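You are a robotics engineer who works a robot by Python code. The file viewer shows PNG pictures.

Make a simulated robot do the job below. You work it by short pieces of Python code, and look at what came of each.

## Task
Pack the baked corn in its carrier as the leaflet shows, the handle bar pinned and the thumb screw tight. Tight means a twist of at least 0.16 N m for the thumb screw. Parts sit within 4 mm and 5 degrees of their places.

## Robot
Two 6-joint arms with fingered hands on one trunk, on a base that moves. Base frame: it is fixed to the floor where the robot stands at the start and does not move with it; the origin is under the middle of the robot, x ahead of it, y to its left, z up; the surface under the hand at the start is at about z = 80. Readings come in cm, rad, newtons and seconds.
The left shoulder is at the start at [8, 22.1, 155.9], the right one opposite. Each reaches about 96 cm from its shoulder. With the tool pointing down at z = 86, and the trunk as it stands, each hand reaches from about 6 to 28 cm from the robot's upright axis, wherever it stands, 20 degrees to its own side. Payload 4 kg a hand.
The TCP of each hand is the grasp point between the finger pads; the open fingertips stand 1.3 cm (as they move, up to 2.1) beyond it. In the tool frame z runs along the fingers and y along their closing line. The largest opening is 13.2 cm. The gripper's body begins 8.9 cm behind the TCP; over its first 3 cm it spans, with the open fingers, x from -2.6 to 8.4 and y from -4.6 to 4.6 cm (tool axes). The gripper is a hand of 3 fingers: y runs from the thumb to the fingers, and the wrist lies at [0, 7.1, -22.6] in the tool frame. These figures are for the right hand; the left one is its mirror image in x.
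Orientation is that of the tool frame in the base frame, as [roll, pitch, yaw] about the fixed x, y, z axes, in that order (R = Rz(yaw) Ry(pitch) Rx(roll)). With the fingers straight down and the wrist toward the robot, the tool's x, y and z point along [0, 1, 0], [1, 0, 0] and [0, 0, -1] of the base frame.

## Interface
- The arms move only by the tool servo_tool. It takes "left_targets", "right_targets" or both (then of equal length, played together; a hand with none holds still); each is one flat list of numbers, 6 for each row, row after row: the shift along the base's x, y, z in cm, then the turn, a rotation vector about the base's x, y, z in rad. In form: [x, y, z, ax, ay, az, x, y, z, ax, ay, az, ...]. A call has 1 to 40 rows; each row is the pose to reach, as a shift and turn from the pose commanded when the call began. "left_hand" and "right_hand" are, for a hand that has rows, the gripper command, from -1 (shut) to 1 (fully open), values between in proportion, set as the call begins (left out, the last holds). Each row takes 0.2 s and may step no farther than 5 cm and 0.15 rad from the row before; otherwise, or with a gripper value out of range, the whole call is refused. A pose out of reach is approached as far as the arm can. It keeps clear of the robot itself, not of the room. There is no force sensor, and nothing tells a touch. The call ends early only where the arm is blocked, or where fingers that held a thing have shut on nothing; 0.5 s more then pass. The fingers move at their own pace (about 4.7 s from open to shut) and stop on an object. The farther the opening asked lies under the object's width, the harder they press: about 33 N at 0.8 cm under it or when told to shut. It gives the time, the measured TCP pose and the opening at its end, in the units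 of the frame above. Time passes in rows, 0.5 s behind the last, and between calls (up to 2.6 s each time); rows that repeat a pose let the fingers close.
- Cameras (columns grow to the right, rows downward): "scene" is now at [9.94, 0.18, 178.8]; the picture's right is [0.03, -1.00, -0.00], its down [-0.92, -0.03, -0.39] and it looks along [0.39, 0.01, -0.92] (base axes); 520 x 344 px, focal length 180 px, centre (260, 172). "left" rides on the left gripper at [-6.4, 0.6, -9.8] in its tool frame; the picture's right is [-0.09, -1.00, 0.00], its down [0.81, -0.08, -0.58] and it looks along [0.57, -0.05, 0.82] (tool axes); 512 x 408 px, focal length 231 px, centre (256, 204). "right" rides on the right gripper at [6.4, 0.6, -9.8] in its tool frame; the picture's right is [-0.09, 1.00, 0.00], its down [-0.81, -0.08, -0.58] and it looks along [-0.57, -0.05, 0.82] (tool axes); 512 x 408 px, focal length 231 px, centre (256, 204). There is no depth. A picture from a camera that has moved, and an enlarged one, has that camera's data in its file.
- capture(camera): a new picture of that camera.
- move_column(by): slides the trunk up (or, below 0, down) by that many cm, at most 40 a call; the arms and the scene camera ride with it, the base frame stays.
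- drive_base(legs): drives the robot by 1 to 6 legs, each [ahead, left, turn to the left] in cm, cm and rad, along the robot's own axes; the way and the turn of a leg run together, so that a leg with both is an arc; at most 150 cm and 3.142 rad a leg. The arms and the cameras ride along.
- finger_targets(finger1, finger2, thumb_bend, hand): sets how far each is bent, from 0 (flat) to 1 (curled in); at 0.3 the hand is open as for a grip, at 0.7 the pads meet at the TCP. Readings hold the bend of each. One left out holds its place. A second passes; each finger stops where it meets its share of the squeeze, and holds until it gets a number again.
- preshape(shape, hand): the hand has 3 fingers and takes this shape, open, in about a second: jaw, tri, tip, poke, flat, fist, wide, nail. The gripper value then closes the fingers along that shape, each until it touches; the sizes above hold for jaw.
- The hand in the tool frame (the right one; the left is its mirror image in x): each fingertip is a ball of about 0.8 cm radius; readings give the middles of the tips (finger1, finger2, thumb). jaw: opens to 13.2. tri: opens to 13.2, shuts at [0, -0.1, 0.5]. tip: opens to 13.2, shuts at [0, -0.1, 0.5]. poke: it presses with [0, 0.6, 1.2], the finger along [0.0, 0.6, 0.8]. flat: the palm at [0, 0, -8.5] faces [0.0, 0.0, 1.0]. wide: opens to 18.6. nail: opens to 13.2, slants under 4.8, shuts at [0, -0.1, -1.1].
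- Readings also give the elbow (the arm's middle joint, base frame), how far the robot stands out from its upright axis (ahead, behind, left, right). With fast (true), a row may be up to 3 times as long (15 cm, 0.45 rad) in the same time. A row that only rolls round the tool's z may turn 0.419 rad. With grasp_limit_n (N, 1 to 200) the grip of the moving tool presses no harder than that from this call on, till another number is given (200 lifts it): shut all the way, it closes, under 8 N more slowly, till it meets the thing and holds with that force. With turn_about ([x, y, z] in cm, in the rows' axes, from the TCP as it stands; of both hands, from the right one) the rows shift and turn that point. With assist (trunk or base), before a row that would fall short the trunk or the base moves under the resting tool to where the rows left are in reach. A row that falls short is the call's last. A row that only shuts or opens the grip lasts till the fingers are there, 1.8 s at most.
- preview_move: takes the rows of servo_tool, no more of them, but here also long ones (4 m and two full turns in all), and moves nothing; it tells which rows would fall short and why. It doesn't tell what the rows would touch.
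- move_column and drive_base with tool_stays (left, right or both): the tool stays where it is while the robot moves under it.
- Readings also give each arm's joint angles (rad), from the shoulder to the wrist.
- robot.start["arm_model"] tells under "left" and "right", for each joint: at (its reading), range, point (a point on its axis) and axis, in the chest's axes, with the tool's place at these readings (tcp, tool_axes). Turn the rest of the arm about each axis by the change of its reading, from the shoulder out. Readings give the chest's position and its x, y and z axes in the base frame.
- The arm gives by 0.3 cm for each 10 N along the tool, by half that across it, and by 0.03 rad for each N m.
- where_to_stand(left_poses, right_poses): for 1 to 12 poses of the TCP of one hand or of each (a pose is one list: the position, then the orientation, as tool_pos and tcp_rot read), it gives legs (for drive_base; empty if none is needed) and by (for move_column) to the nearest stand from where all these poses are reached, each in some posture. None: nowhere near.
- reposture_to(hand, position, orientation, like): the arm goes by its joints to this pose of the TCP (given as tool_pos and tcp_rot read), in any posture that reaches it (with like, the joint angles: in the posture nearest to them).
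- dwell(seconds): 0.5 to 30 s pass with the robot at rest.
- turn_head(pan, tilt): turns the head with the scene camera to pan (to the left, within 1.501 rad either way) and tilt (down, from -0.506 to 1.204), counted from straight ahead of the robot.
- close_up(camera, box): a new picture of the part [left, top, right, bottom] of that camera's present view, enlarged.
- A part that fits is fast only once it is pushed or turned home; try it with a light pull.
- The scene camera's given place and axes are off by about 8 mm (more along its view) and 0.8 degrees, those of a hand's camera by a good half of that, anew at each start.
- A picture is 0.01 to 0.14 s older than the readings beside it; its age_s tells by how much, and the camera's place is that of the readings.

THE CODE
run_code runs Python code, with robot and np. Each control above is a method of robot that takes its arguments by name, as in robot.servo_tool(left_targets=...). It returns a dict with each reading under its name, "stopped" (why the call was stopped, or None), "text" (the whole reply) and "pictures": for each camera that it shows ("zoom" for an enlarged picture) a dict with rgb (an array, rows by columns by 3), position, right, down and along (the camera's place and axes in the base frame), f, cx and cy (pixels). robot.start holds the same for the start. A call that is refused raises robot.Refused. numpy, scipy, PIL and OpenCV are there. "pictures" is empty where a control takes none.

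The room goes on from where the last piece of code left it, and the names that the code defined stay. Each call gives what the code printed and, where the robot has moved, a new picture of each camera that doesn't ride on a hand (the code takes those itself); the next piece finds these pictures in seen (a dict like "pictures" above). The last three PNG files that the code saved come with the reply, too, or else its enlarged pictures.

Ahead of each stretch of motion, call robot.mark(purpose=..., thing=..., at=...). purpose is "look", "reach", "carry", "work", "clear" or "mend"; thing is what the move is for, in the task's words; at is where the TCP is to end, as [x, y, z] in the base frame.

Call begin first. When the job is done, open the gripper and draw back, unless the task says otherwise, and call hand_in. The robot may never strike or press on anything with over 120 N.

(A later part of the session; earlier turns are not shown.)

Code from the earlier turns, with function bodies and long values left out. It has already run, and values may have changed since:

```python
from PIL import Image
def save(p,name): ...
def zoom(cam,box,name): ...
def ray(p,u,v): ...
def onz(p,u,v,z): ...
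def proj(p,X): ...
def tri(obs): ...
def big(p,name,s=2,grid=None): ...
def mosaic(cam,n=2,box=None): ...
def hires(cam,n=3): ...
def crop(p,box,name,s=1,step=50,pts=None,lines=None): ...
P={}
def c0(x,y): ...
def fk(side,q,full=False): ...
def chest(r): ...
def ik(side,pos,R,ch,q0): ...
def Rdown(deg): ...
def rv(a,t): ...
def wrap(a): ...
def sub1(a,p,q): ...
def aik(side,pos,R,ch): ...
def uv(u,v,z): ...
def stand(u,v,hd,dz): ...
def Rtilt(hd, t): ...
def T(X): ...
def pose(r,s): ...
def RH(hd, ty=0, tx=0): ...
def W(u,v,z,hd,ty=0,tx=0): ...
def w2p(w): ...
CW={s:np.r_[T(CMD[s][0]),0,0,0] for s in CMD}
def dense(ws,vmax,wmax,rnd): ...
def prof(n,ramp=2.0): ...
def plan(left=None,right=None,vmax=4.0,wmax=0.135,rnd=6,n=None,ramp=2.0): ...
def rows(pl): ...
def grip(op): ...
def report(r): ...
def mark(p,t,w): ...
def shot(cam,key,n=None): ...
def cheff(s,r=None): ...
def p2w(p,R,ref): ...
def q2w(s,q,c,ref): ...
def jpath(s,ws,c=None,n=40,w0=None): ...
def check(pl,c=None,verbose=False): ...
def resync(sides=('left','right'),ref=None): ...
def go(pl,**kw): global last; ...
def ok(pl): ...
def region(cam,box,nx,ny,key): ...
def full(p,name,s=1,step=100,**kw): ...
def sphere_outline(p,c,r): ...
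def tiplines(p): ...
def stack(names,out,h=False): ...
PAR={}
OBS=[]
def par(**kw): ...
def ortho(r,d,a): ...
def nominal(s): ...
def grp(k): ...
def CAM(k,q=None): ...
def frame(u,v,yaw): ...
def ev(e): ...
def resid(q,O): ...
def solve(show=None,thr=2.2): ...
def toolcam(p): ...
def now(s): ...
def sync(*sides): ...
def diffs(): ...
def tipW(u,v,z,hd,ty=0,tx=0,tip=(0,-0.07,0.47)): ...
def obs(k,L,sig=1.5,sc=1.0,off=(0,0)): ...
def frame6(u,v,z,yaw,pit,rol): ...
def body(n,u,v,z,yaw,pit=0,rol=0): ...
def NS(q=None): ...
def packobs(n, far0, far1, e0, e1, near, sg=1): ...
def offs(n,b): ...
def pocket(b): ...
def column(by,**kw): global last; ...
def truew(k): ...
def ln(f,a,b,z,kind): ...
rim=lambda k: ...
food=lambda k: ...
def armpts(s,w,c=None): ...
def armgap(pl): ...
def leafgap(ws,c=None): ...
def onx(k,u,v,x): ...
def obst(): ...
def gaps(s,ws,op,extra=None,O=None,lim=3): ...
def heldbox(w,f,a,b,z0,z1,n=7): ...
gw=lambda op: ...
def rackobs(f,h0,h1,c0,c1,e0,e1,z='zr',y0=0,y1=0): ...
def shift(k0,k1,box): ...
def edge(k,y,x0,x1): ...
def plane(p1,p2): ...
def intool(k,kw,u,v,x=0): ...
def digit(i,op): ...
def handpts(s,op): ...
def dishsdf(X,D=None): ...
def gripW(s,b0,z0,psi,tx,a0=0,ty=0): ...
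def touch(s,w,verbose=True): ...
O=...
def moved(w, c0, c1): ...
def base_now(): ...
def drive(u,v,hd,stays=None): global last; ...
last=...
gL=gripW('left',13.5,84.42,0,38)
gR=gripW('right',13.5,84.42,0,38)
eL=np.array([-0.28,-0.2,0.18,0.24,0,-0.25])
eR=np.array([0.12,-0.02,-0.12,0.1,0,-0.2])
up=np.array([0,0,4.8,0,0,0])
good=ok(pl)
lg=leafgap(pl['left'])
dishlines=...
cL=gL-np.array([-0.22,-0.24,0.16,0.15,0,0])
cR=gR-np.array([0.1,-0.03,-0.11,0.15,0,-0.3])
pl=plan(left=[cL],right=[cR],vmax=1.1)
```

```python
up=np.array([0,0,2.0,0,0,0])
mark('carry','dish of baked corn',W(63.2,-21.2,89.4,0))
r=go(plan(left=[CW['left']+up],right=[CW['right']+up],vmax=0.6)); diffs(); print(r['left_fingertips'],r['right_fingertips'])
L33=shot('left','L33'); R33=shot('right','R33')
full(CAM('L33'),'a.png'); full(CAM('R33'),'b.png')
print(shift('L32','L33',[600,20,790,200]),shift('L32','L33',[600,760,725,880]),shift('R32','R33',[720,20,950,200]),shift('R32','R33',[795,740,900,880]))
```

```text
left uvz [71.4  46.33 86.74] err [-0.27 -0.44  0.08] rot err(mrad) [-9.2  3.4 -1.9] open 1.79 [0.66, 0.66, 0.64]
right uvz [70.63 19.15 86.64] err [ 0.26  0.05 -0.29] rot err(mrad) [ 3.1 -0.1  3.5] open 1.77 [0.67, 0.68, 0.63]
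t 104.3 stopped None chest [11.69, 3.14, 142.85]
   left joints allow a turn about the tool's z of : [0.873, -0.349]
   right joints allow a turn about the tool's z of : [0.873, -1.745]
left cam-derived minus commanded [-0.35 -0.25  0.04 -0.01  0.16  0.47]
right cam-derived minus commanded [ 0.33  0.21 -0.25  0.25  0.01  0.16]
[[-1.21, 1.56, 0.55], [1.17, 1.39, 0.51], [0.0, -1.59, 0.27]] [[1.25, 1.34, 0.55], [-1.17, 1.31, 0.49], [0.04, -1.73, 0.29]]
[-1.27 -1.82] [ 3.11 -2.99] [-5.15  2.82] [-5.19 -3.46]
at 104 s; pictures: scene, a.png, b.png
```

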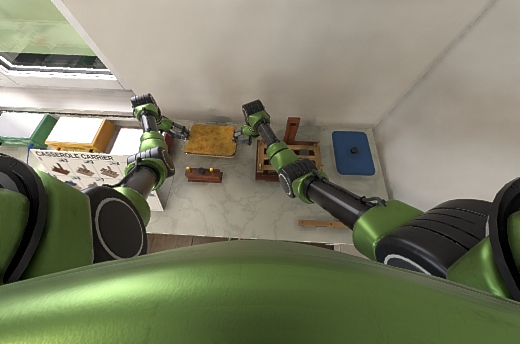

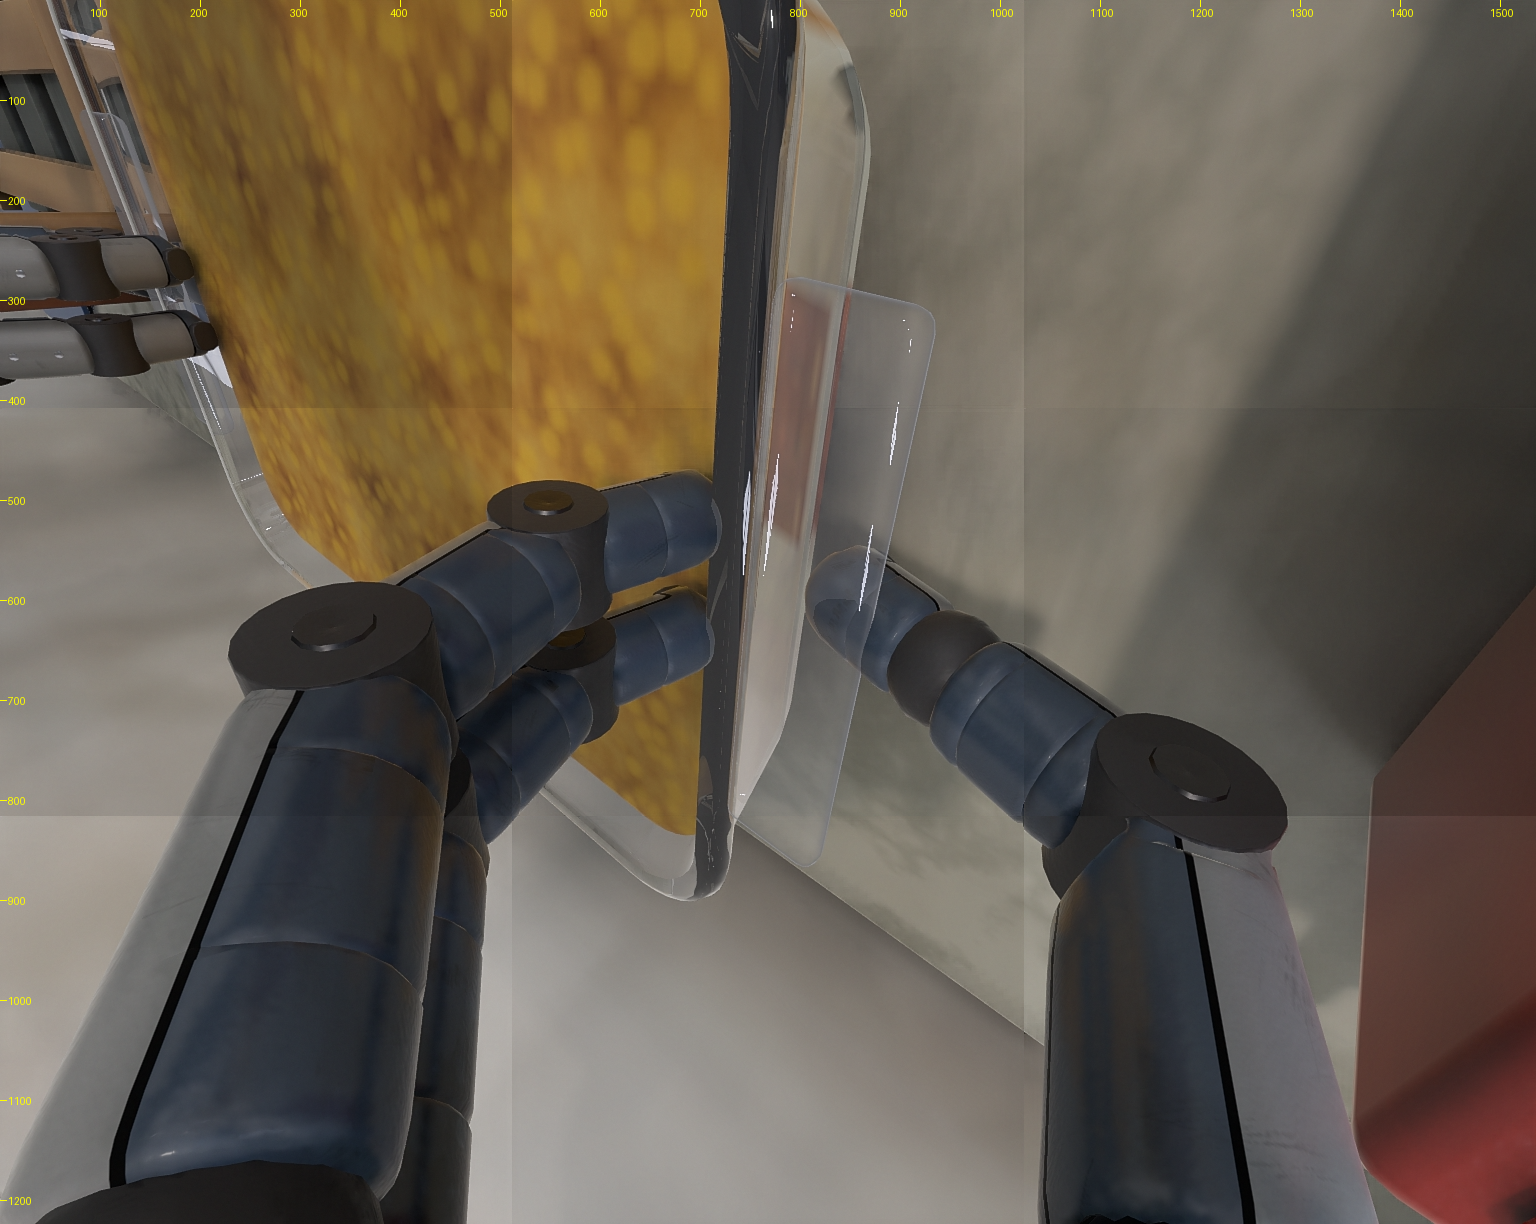

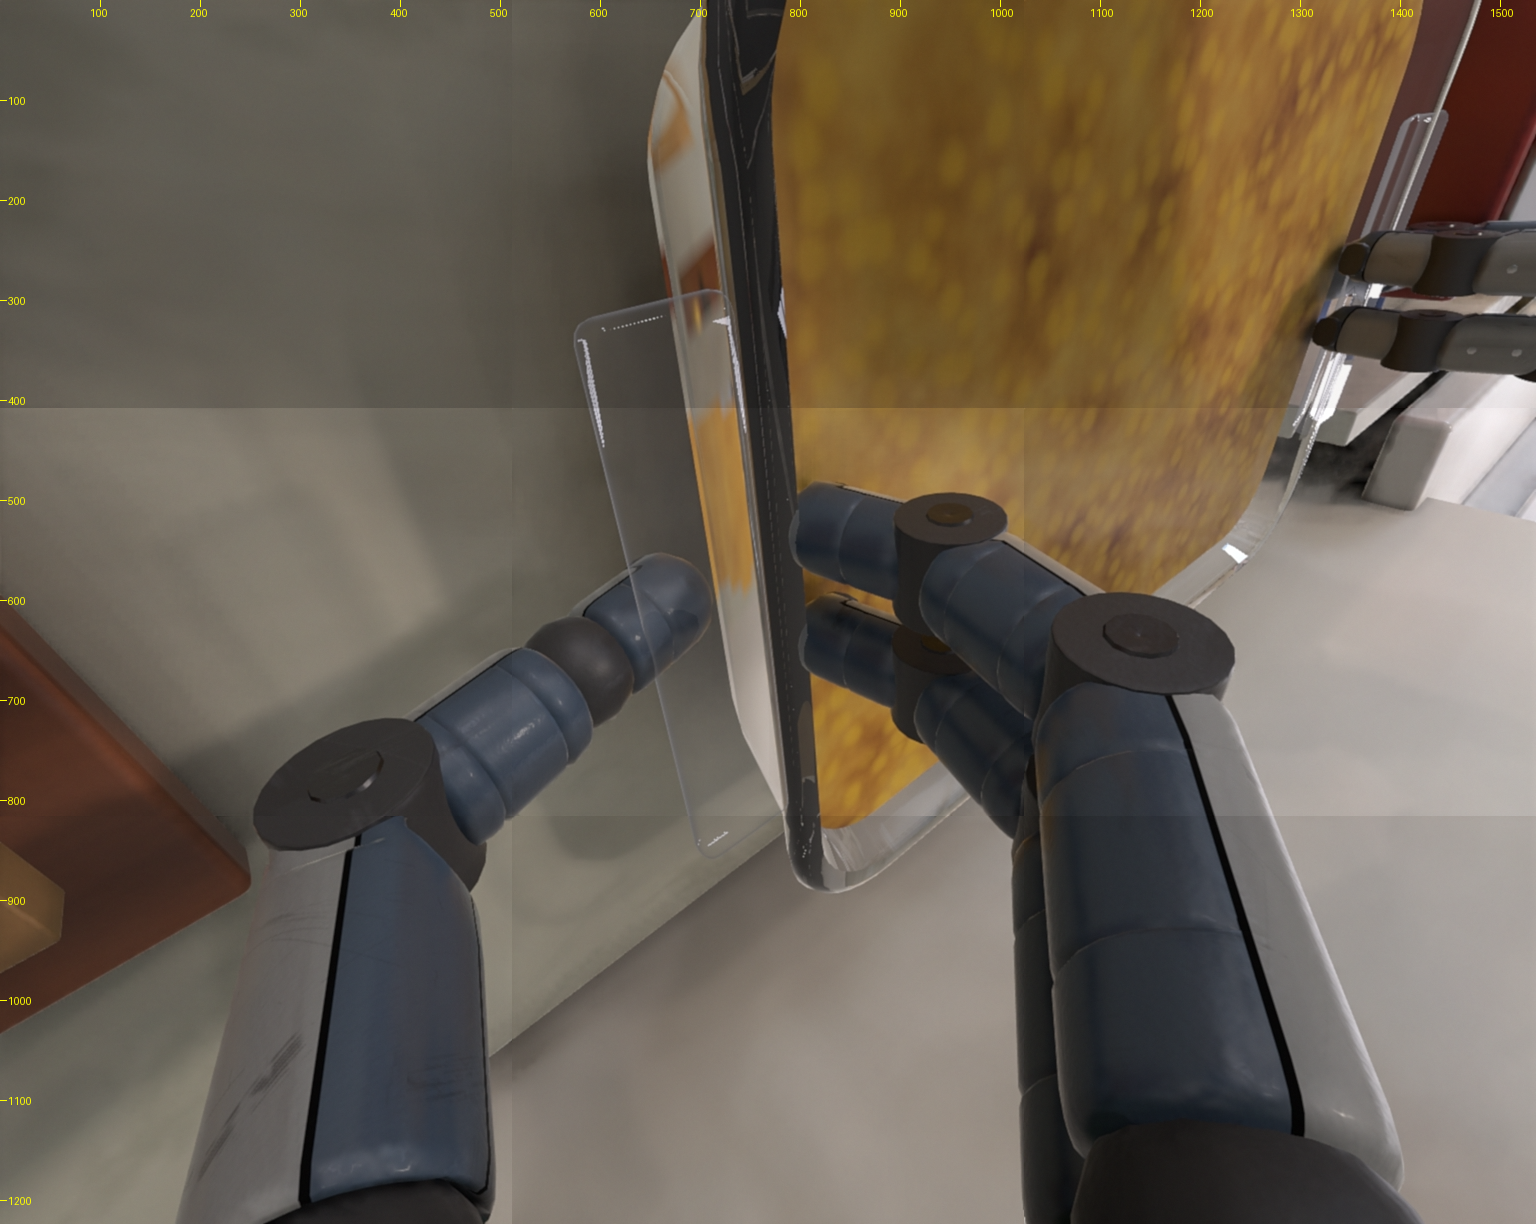

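```python
q=PAR
DC=np.array([q['dish_u'],q['dish_v'],82.0,q['dish_y']])
column(15); DC[2]+=15
def dishplan(Ds,**kw):
    CW['tmp']=np.r_[DC,0,0]; d=dense([CW.pop('tmp')]+[np.r_[D,0,0] for D in Ds],kw.get('vmax',2),0.1,kw.get('rnd',4)); ramp=kw.get('ramp',3)
    N=int(np.ceil(d[1][-1]+ramp)); Dp=[np.array([np.interp(f*d[1][-1],d[1],d[0][:,k]) for k in range(4)]) for f in prof(N,ramp)]
    return {s:np.array([moved(CW[s],DC,D) for D in Dp]) for s in ('left','right')}
Dh=np.array([q['car_u'],q['car_v'],101.2,q['car_y']])
pl=dishplan([np.array([67.5,20,101.6,-1.2]),Dh],vmax=2.2)
good=ok(pl); print(leafgap(pl['left']).min(),armgap(pl).min()); gaps('right',pl['right'],2); gaps('left',pl['left'],2)
if good:
    r=go(pl); DC=Dh.copy(); diffs(); print(r['left_fingertips'],r['right_fingertips'])
    L34=shot('left','L34'); R34=shot('right','R34'); S34=region('scene',[238,110,34],3,4,'S34car')
    full(CAM('L34'),'a.png'); full(CAM('R34'),'b.png'); full(S34,'c.png')
```

```text
left uvz [ 71.52  46.52 101.8 ] err [-0.15 -0.24  0.14] rot err(mrad) [-9.2  3.4 -1.9] open 1.75 [0.66, 0.66, 0.64]
right uvz [ 70.66  19.3  101.61] err [ 0.29  0.19 -0.32] rot err(mrad) [6.2 1.8 3.5] open 1.77 [0.67, 0.68, 0.63]
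t 106.7 stopped None chest [11.82, 3.22, 157.79]
left 22 rows; min margin 0.15 min reach 3.6 max dq 0.10 end q [-0.29  0.24  0.    1.61 -0.04 -1.86 -1.29]
right 22 rows; min margin 0.14 min reach 5.4 max dq 0.09 end q [ 0.3   0.24  0.    1.62 -0.03 -1.85 -1.88]
13.6 21.4
right gaps {}
left gaps {}
left uvz [ 63.1    6.21 106.02] err [-0.09 -0.42  0.16] rot err(mrad) [-2.4  3.  -4.4] open 1.72 [0.67, 0.67, 0.64]
right uvz [ 63.33 -21.11 105.81] err [ 0.21 -0.05 -0.32] rot err(mrad) [8.1 1.1 2. ] open 1.77 [0.67, 0.68, 0.63]
t 111.5 stopped None chest [11.48, 2.62, 157.84]
   left joints allow a turn about the tool's z of : [1.745, -0.175]
   right joints allow a turn about the tool's z of : [0.175, -1.222]
left cam-derived minus commanded [-0.19 -0.7   0.07  0.01  0.21  0.07]
right cam-derived minus commanded [ 0.12 -0.09 -0.17  0.1  -0.05  0.55]
[[-1.28, 1.4, 0.44], [1.17, 1.39, 0.51], [-0.01, -1.66, 0.26]] [[1.25, 1.34, 0.55], [-1.17, 1.31, 0.49], [-0.05, -1.7, 0.28]]
at 111 s; pictures: scene, a.png, b.png, c.png
```

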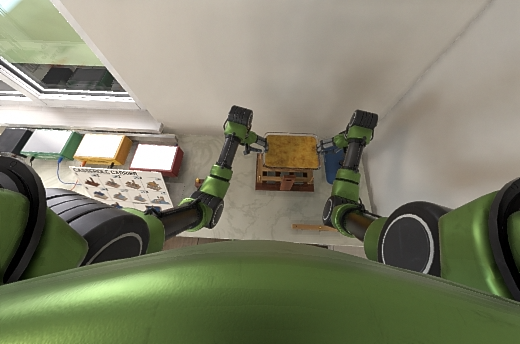

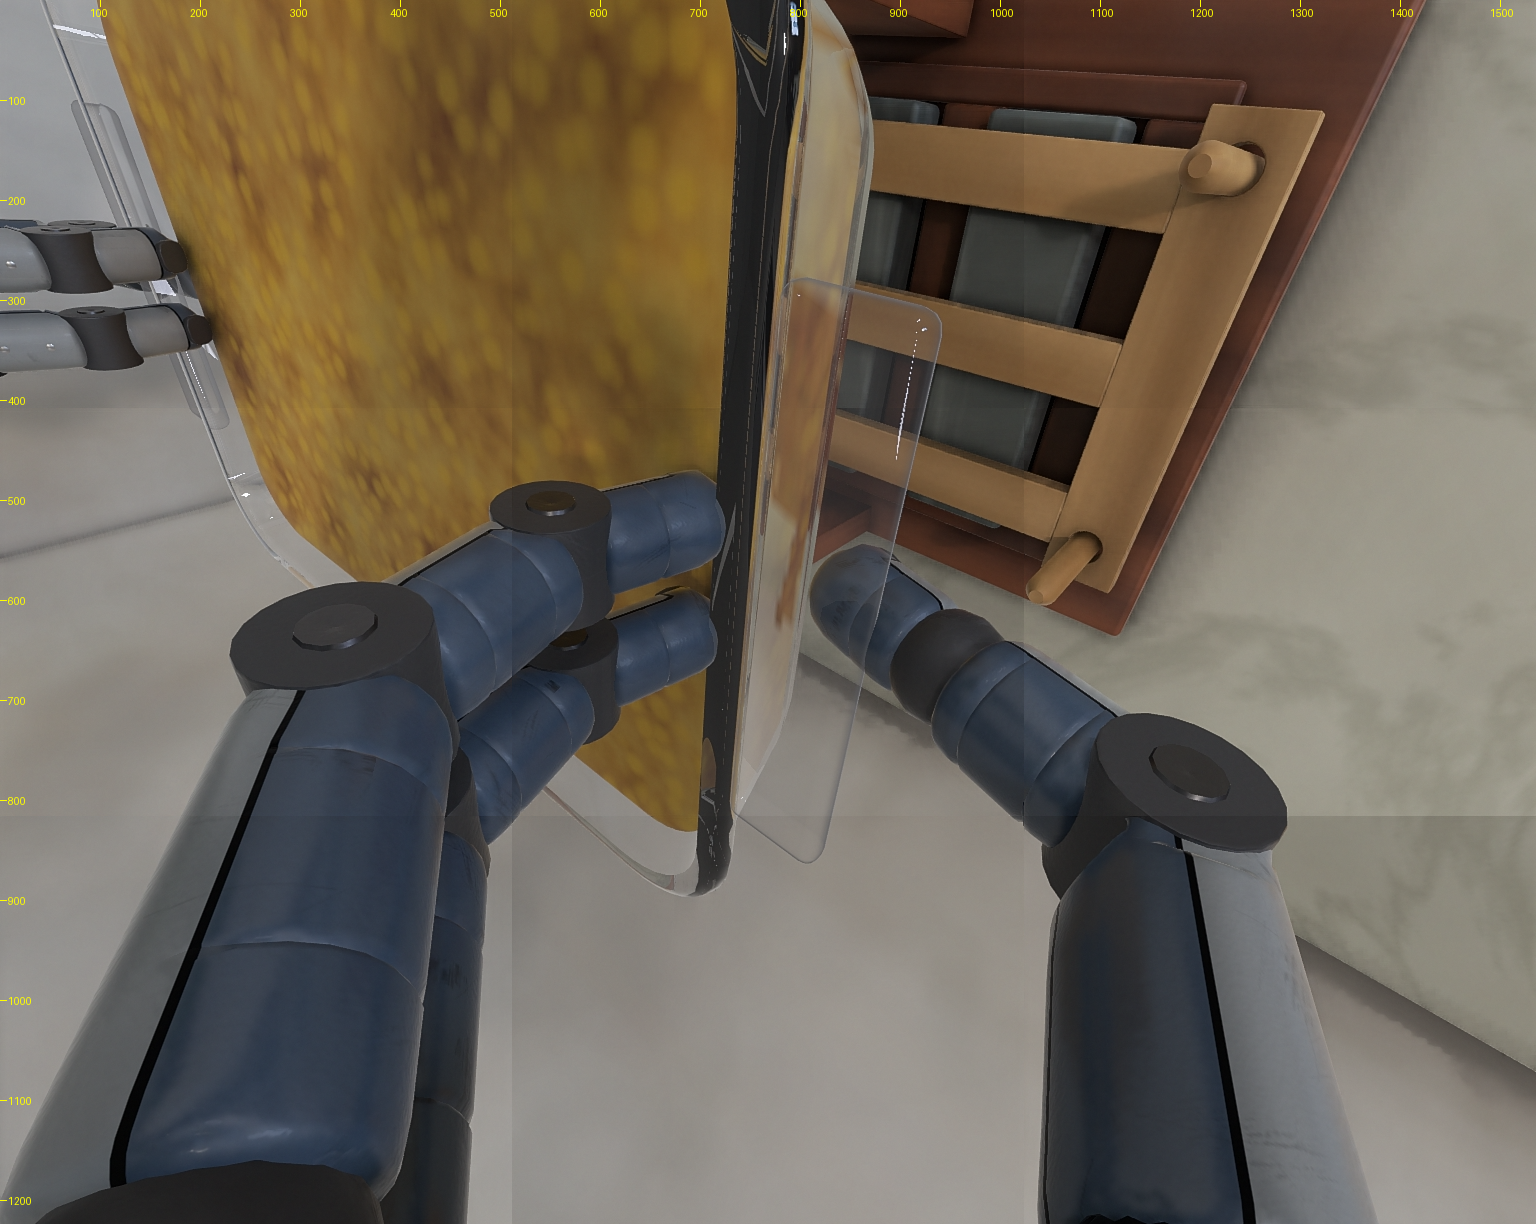

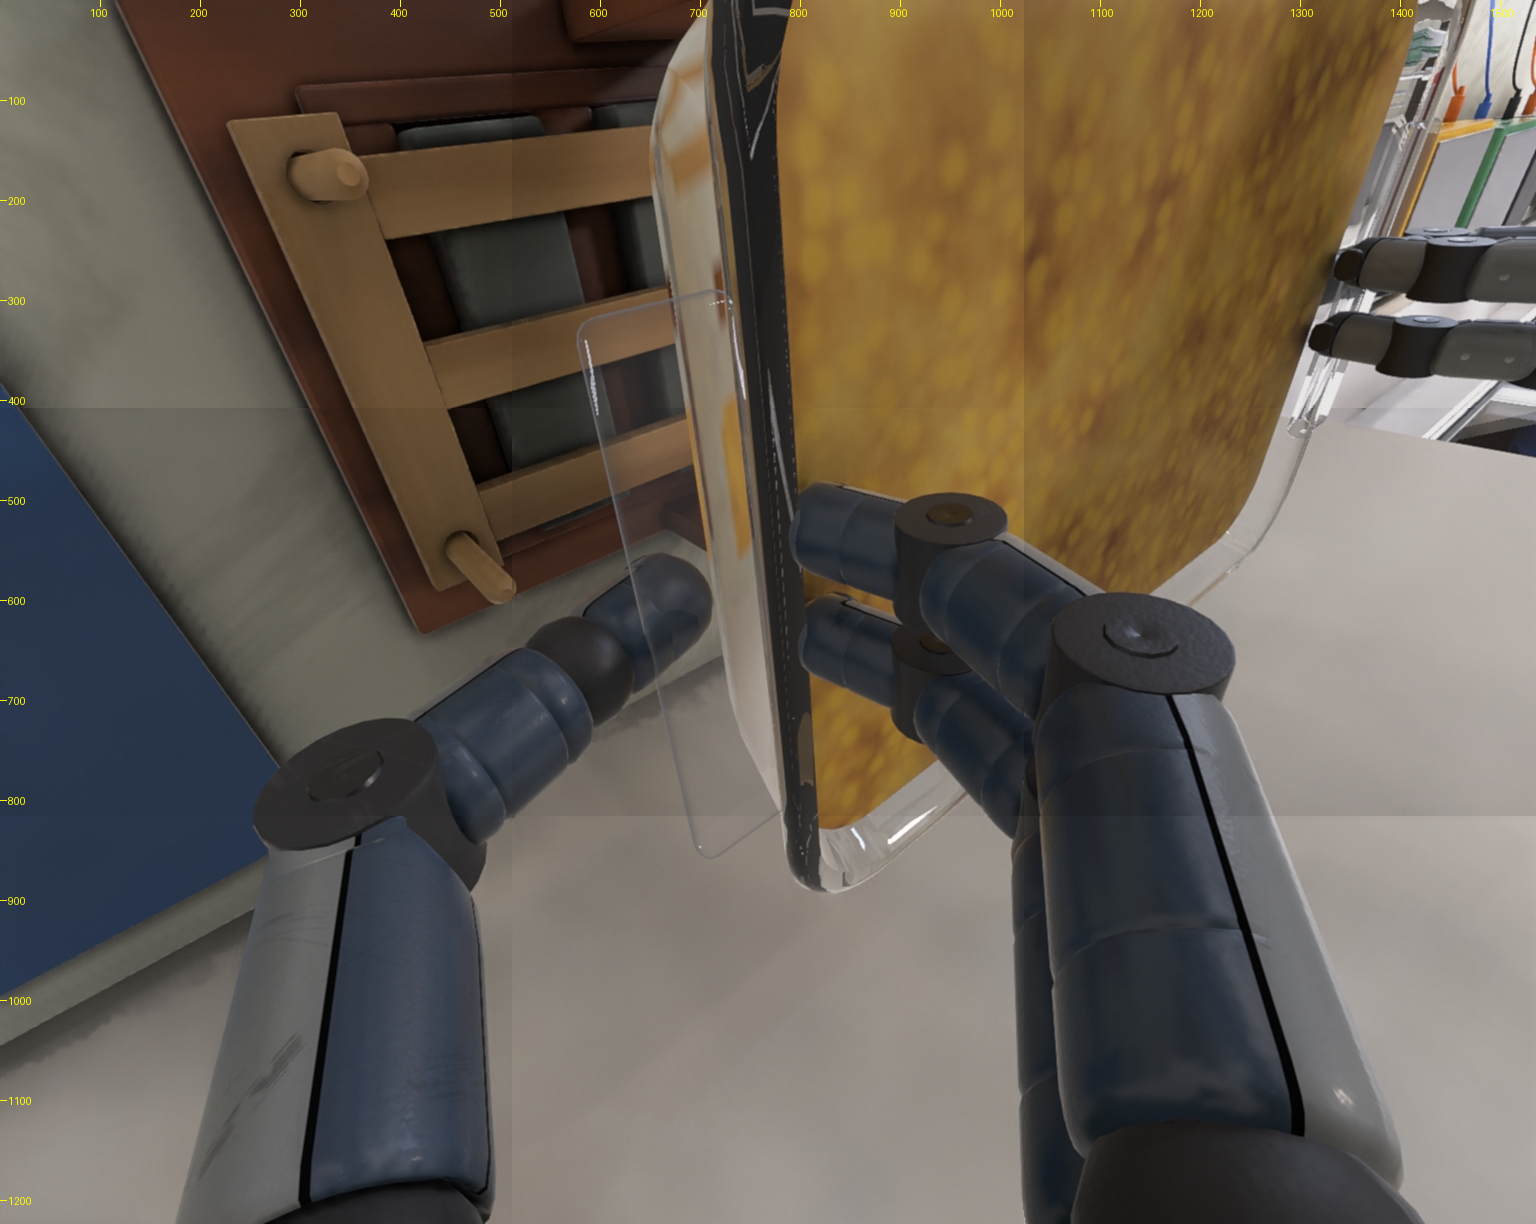

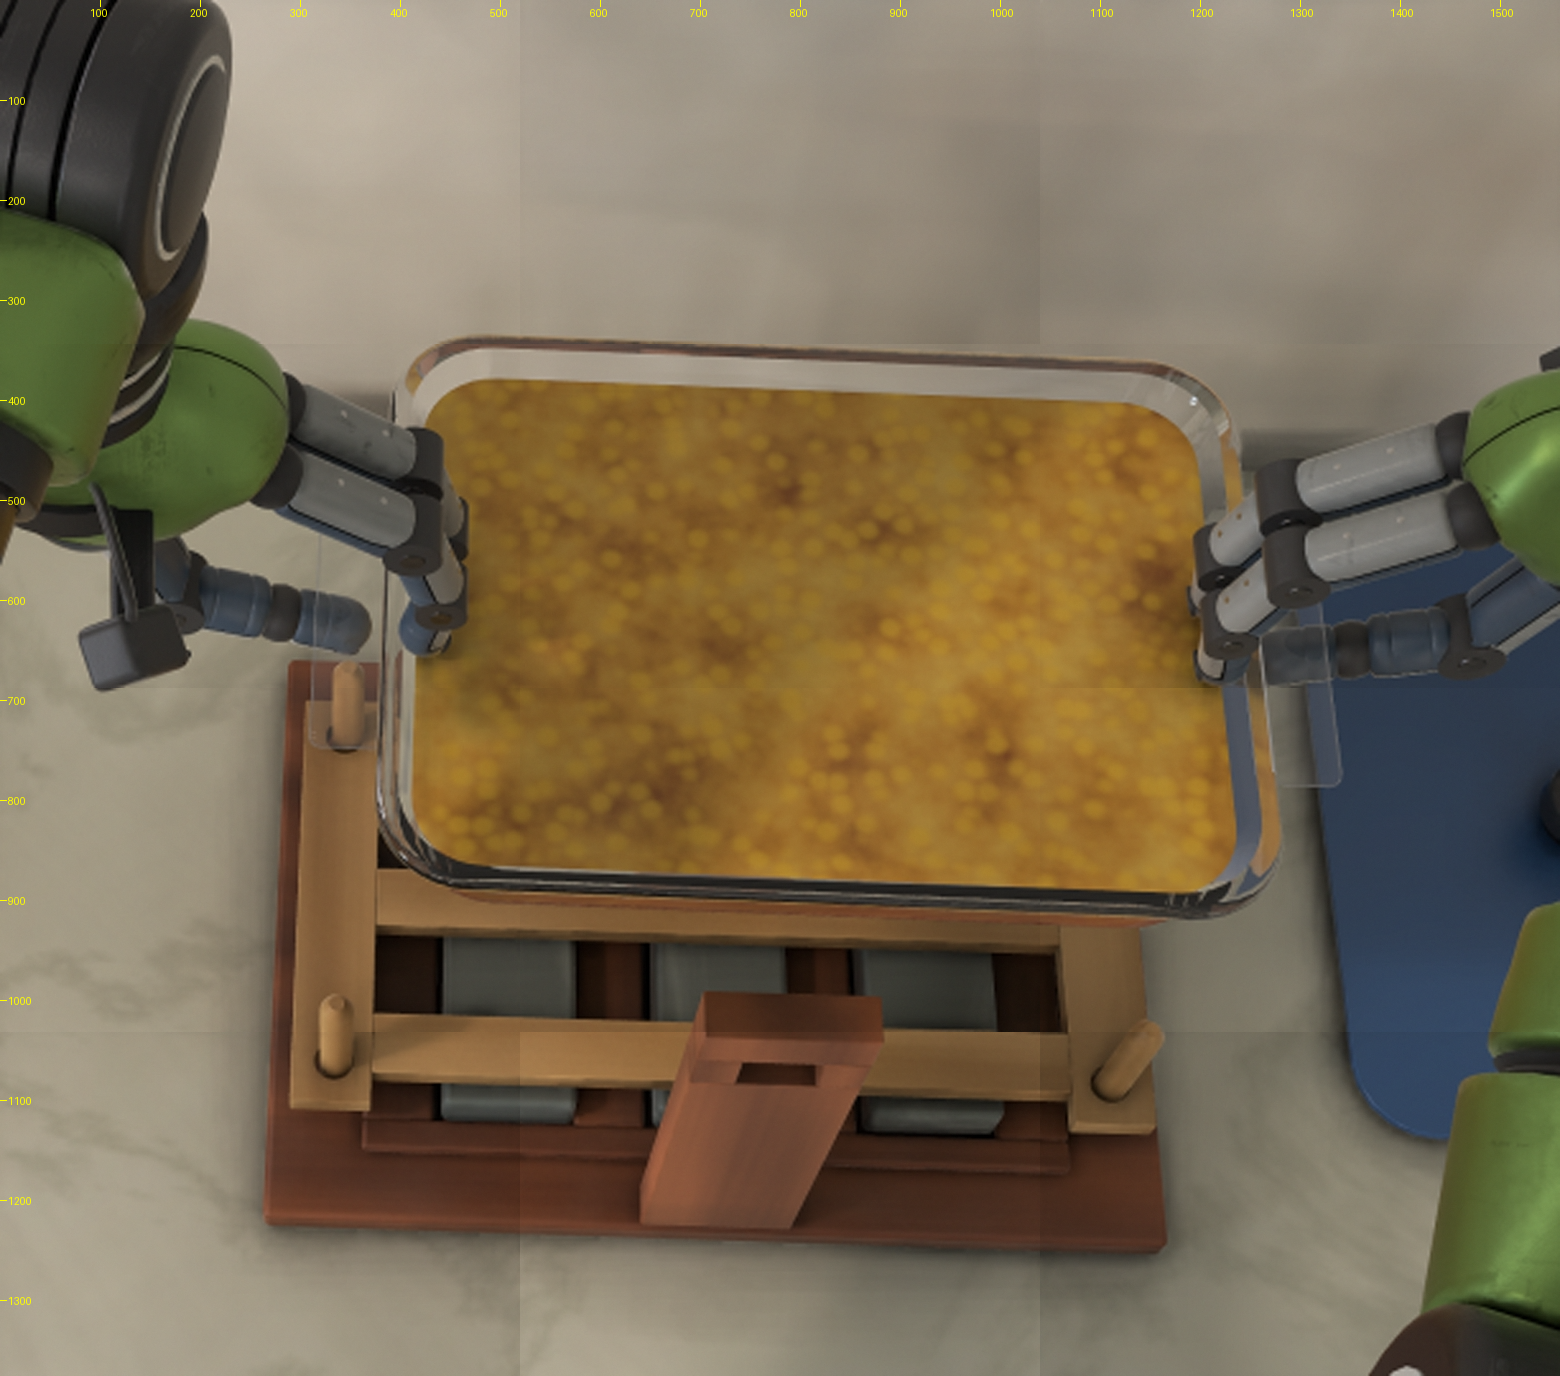

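```python
import inspect
Image.fromarray(P['L34']['rgb']).save('a.png'); Image.fromarray(P['R34']['rgb']).save('b.png'); Image.fromarray(P['S34car']['rgb']).save('c.png')
```

```text
at 111 s; pictures: a.png, b.png, c.png
```

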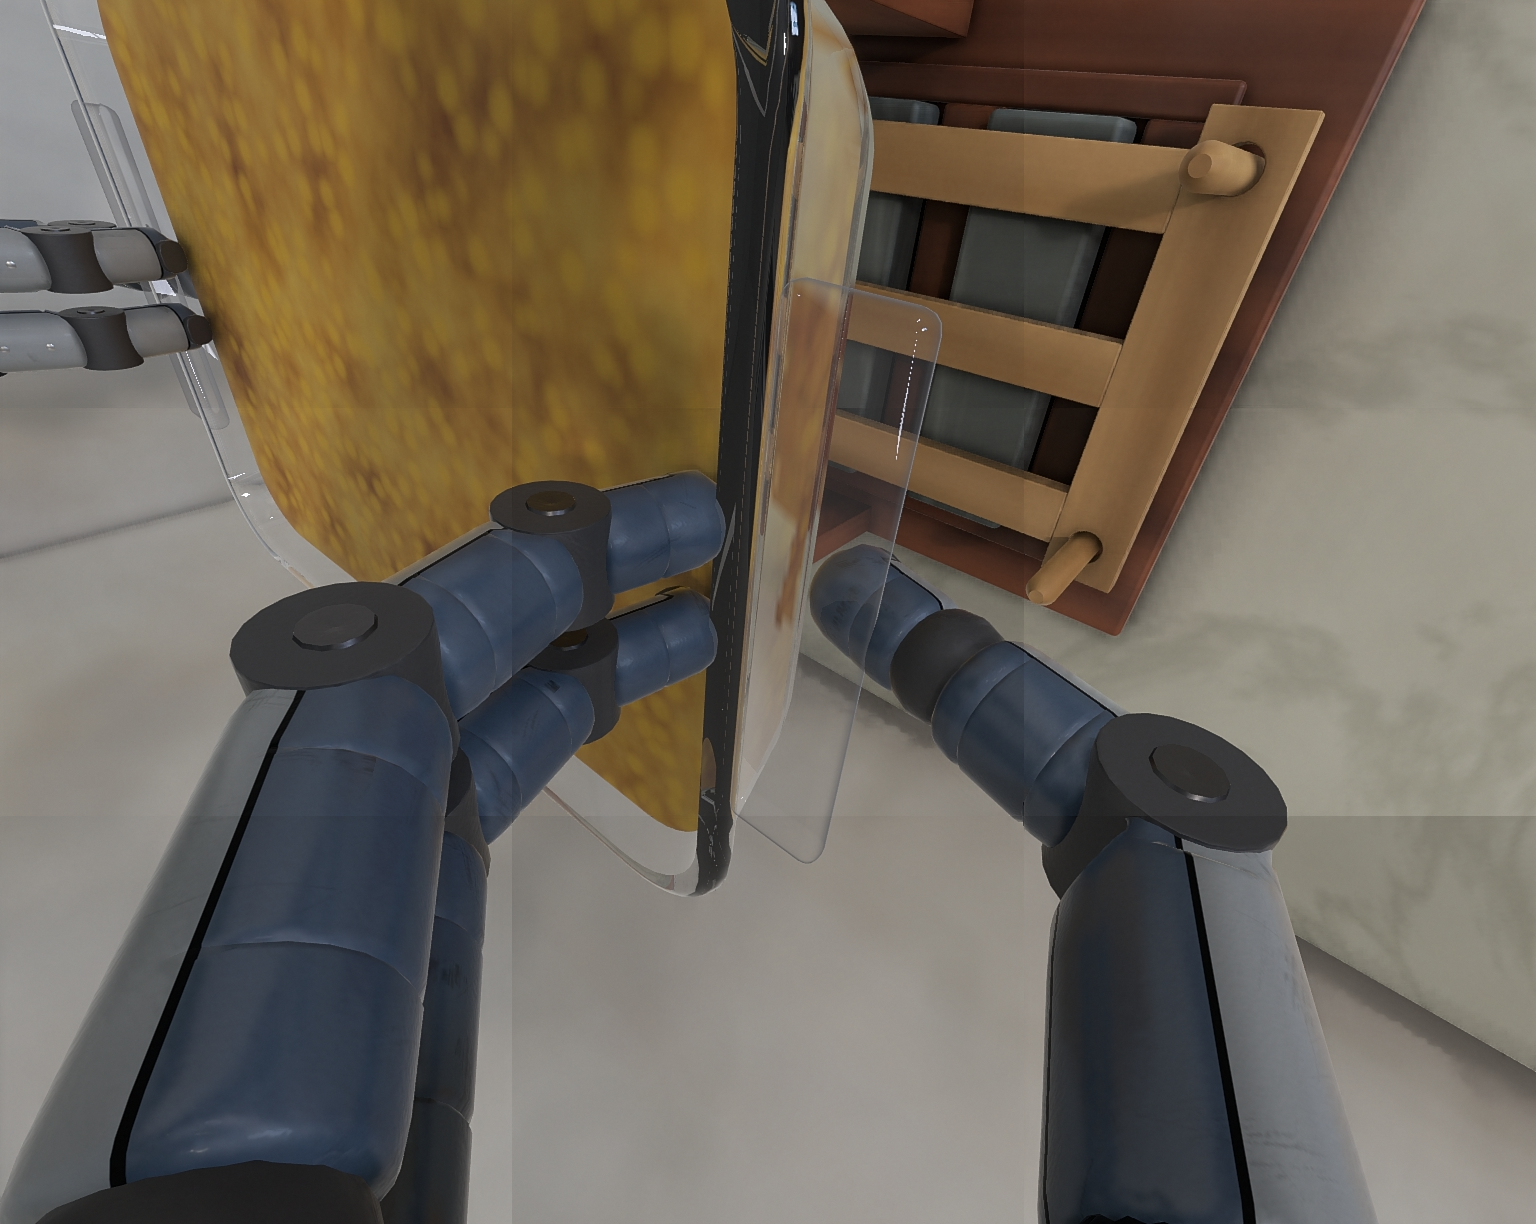

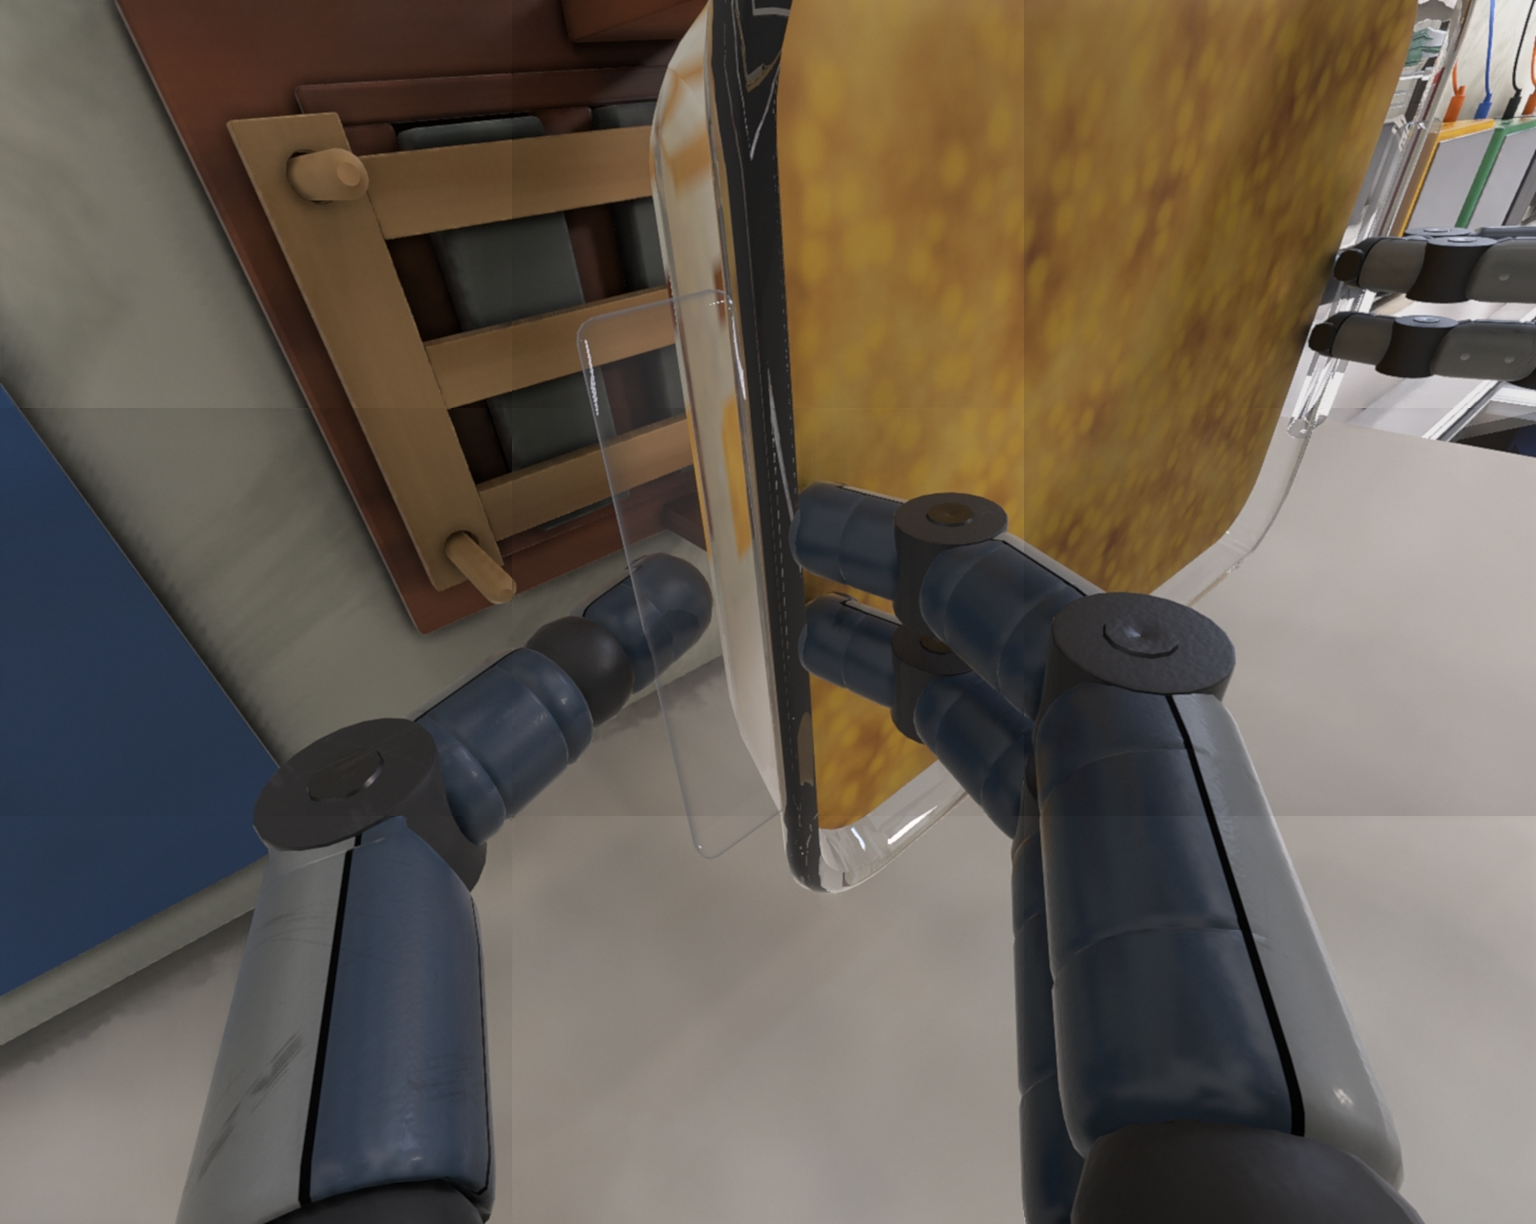

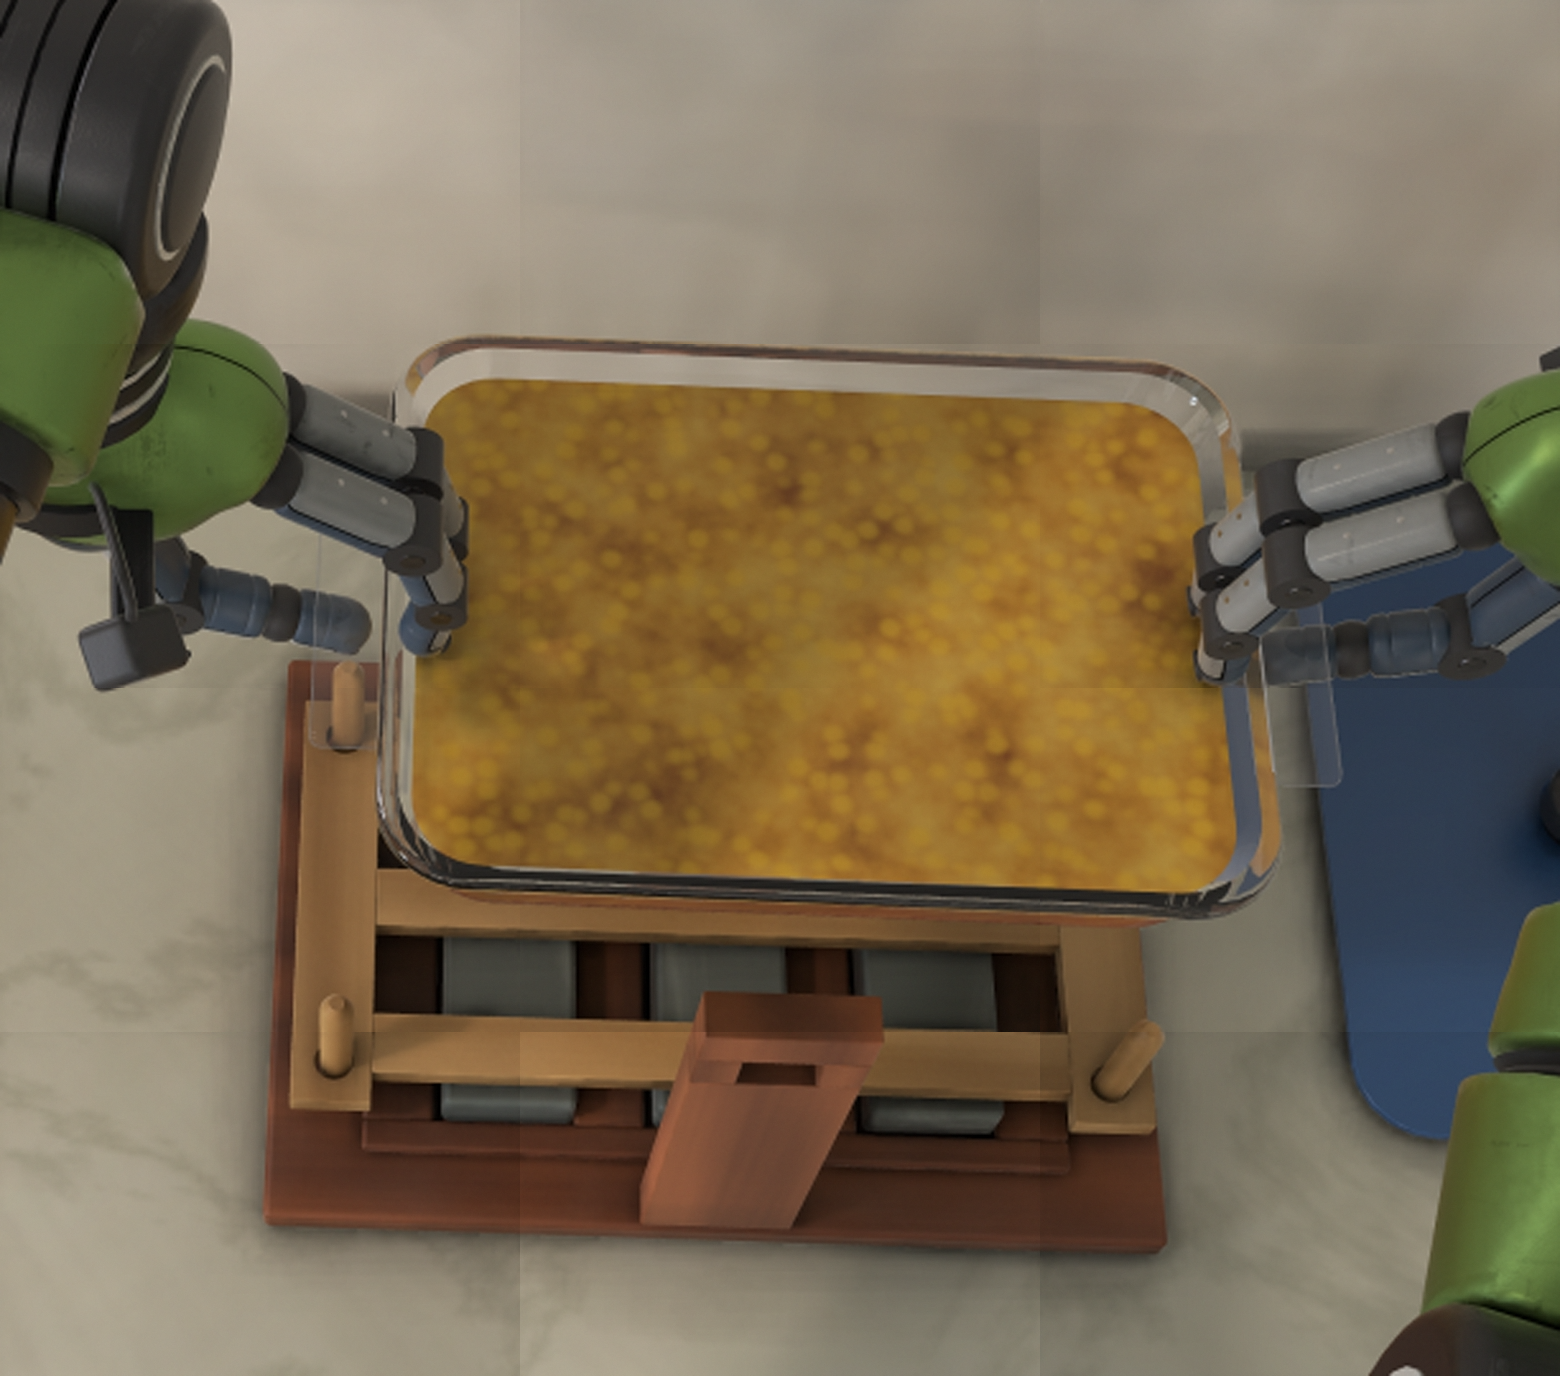

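```python
body('d34',63.1,-7.5,101.2,0.5,(0,1.0),(0,1.0))
f='d34'; zr='zrim-80.15'; zf='zfood-80'; zt_='ztab-80.1'
obs('L34',[('car(-da,db,zd)',1199,165),('car(da,db,zd)',1036,596),('car(A,B,zb)',1117,636),('k28(-ra,rb,0)',1325,111),('k28(ra,rb,0)',1108,593),('car(-Ai,wb,zb)',969,35),
  ('d34(-Ta,Tb,ztab-80.25)',945,312,5),('d34(Ta,Tb,%s)'%zt_,819,870,4),(ln(f,'Da','Db',zr,'F'),545,792,3),(ln(f,'Da','Db',zr,'F'),660,885,3),(ln(f,'Fa','Fb',zf,'F'),560,757,3),(ln(f,'Fa','Fb',zf,'F'),340,570,3),(ln(f,'Fa','Fb',zf,'R'),98,5,3),(ln(f,'Fa','Fb',zf,'R'),250,440,3)],2)
obs('R34',[('car(-da,-db,zd)',349,174),('car(da,-db,zd)',507,594),('car(A,-B,zb)',422,634),('k28(-ra,-rb,0)',227,121),('k28(ra,-rb,0)',441,591),('car(-Ai,-wb,zb)',571,42),
  ('d34(-Ta,-Tb,ztab-80.25)',574,324,5),('d34(Ta,-Tb,%s)'%zt_,700,865,4),(ln(f,'Da','Db',zr,'F'),880,872,3),(ln(f,'Da','Db',zr,'F'),960,803,3),(ln(f,'Fa','Fb',zf,'F'),920,777,3),(ln(f,'Fa','Fb',zf,'F'),1190,564,3),(ln(f,'Fa','Fb',zf,'L'),1417,10,3),(ln(f,'Fa','Fb',zf,'L'),1275,430,3)],2)
obs('S34car',[(ln(f,'Da','Db',zr,'F'),490,335),(ln(f,'Da','Db',zr,'F'),1150,361),(ln(f,'Da','Db',zr,'N'),480,890,4),(ln(f,'Da','Db',zr,'N'),1180,917,4),(ln(f,'Da','Db',zr,'R'),1281,830),(ln(f,'Da','Db',zr,'L'),376,800),
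  (ln(f,'Fa','Fb',zf,'F'),490,379),(ln(f,'Fa','Fb',zf,'F'),1120,403),(ln(f,'Fa','Fb',zf,'R'),1232,790),('d34(-Ta,Tb,%s)'%zt_,308,748),('d34(-Ta,-Tb,%s)'%zt_,1343,787),
  ('car(da,db,zd)',348,666),('car(-da,db,zd)',336,1002),('car(-da,-db,zd)',1152,1028),('car(-Ai,wb,zu)',704,992),('car(-Ai,-wb,zu)',881,997),('car(-A,-wb,zu)',884,1042),('k28(-ra,rb,0)',291,1103),('k28(-ra,-rb,0)',1156,1128)],2)
solve('^(d34|car|Da|Db|Ai|db|[LR]34)')
print(truew('L34'),truew('R34')); report(last)
```

```text
rms 0.5395614371084583
  big R28 car(-Ai,-wb,zb) [-4.48 -0.43]
  big L34 (d34(Fa,Fb,zfood-80),d34(Fa,-Fb,zfood-80)) [-9.66  0.  ]
car_u=63.10(0.03); car_v=-7.36(0.03); car_y=0.48(0.05); Ai=10.31(0.02); db=14.40(0.01); Da=10.00(0.03); Db=13.53(0.03); d34_u=63.19(0.05); d34_v=-7.65(0.04); d34_z=101.18(0.06); d34_y=0.14(0.14); d34_p=0.25(0.21); d34_r=0.26(0.15); L34_t0=-0.04(0.06); L34_r0=-0.0009(0.0016); L34_t1=0.02(0.05); L34_r1=-0.0012(0.0017); L34_t2=-0.06(0.05); L34_r2=-0.0001(0.0016); R34_t0=-0.05(0.06); R34_r0=0.0003(0.0016); R34_t1=-0.06(0.05); R34_r1=-0.0006(0.0016); R34_t2=0.07(0.05); R34_r2=-0.0016(0.0018)
[  63.      5.93  106.02 -104.62    0.15   38.12] [ 63.22 -21.14 105.85  75.52  -0.03  38.77]
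left uvz [ 63.1    6.21 106.02] err [-0.09 -0.42  0.16] rot err(mrad) [-2.4  3.  -4.4] open 1.72 [0.67, 0.67, 0.64]
right uvz [ 63.33 -21.11 105.81] err [ 0.21 -0.05 -0.32] rot err(mrad) [8.1 1.1 2. ] open 1.77 [0.67, 0.68, 0.63]
t 111.5 stopped None chest [11.48, 2.62, 157.84]
at 111 s; pictures: none, as the robot has not moved
```

```python
for cz in (141,143,145,147,149):
    c=stand(9.85,5.9,-14.7,cz-156); out=[]
    for w in ([69.64,-41.83,83.3,45,0,0],[69.64,-41.83,90,45,0,0],[69.64,-41.83,104.5,55,0,0],[66,-25,104.5,90,0,0],[63.1,-7.36,104.5,135,0,0],[63.1,-7.36,92,135,0,0]):
        q,m,rch=aik('right',*w2p(np.array(w,float)),c)[0]; out.append((round(m,2),round(rch,1)))
    for s,w in (('left',[63.1,6.9,89,-104.6,0,38]),('right',[63.1,-20.8,89,75.4,0,38])):
        q,m,rch=aik(s,*w2p(np.array(w,float)),c)[0]; out.append((round(m,2),round(rch,1)))
    print(cz,np.array(out).tolist())
```

```text
141 [[0.39, 3.8], [0.22, 7.0], [0.04, 13.1], [0.08, 23.8], [0.21, 28.9], [0.52, 23.4], [0.16, 16.4], [0.18, 16.4]]
143 [[0.45, 2.8], [0.27, 6.1], [0.07, 12.6], [0.12, 23.2], [0.26, 28.2], [0.57, 22.3], [0.21, 15.3], [0.23, 15.3]]
145 [[0.51, 1.7], [0.32, 5.2], [0.11, 12.0], [0.16, 22.5], [0.31, 27.4], [0.62, 21.1], [0.27, 14.1], [0.29, 14.2]]
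147 [[0.42, 0.5], [0.37, 4.2], [0.14, 11.4], [0.2, 21.7], [0.36, 26.6], [0.67, 19.9], [0.33, 12.9], [0.35, 13.0]]
149 [[0.18, -0.6], [0.42, 3.1], [0.18, 10.7], [0.24, 20.9], [0.41, 25.7], [0.72, 18.6], [0.39, 11.7], [0.4, 11.7]]
at 111 s; pictures: none, as the robot has not moved
```

```python
D1=DC+[-0.09,0.29,-3.2,0.33]
pl=dishplan([DC+[-0.07,0.22,-1.0,0.25],D1],vmax=1.2,ramp=2)
if ok(pl):
    mark('carry','baked corn dish',[63.05,-20.8,89.3])
    r=go(pl)
    if not r['bad']: DC=D1
    shot('left','L35'); shot('right','R35'); region('scene',[238,112,34],3,4,'S35car')
    Image.fromarray(P['L35']['rgb']).save('a.png'); Image.fromarray(P['R35']['rgb']).save('b.png'); Image.fromarray(P['S35car']['rgb']).save('c.png')
```

```text
left 5 rows; min margin 0.15 min reach 15.3 max dq 0.03 end q [-0.28  0.23  0.    1.54 -0.04 -1.77 -1.29]
right 5 rows; min margin 0.16 min reach 15.4 max dq 0.03 end q [ 0.28  0.23  0.    1.55 -0.03 -1.76 -1.87]
left uvz [ 62.93   6.32 102.74] err [-0.09 -0.6   0.08] rot err(mrad) [-4.4  3.9 -0.2] open 1.72 [0.67, 0.67, 0.64]
right uvz [ 63.3  -20.77 102.79] err [ 0.19 -0.01 -0.14] rot err(mrad) [ 8.1  1.1 -1.8] open 1.77 [0.68, 0.68, 0.63]
t 112.9 stopped None chest [11.48, 2.63, 157.84]
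   left joints allow a turn about the tool's z of : [1.571, -0.349]
   right joints allow a turn about the tool's z of : [0.349, -1.047]
at 113 s; pictures: scene, a.png, b.png, c.png
```

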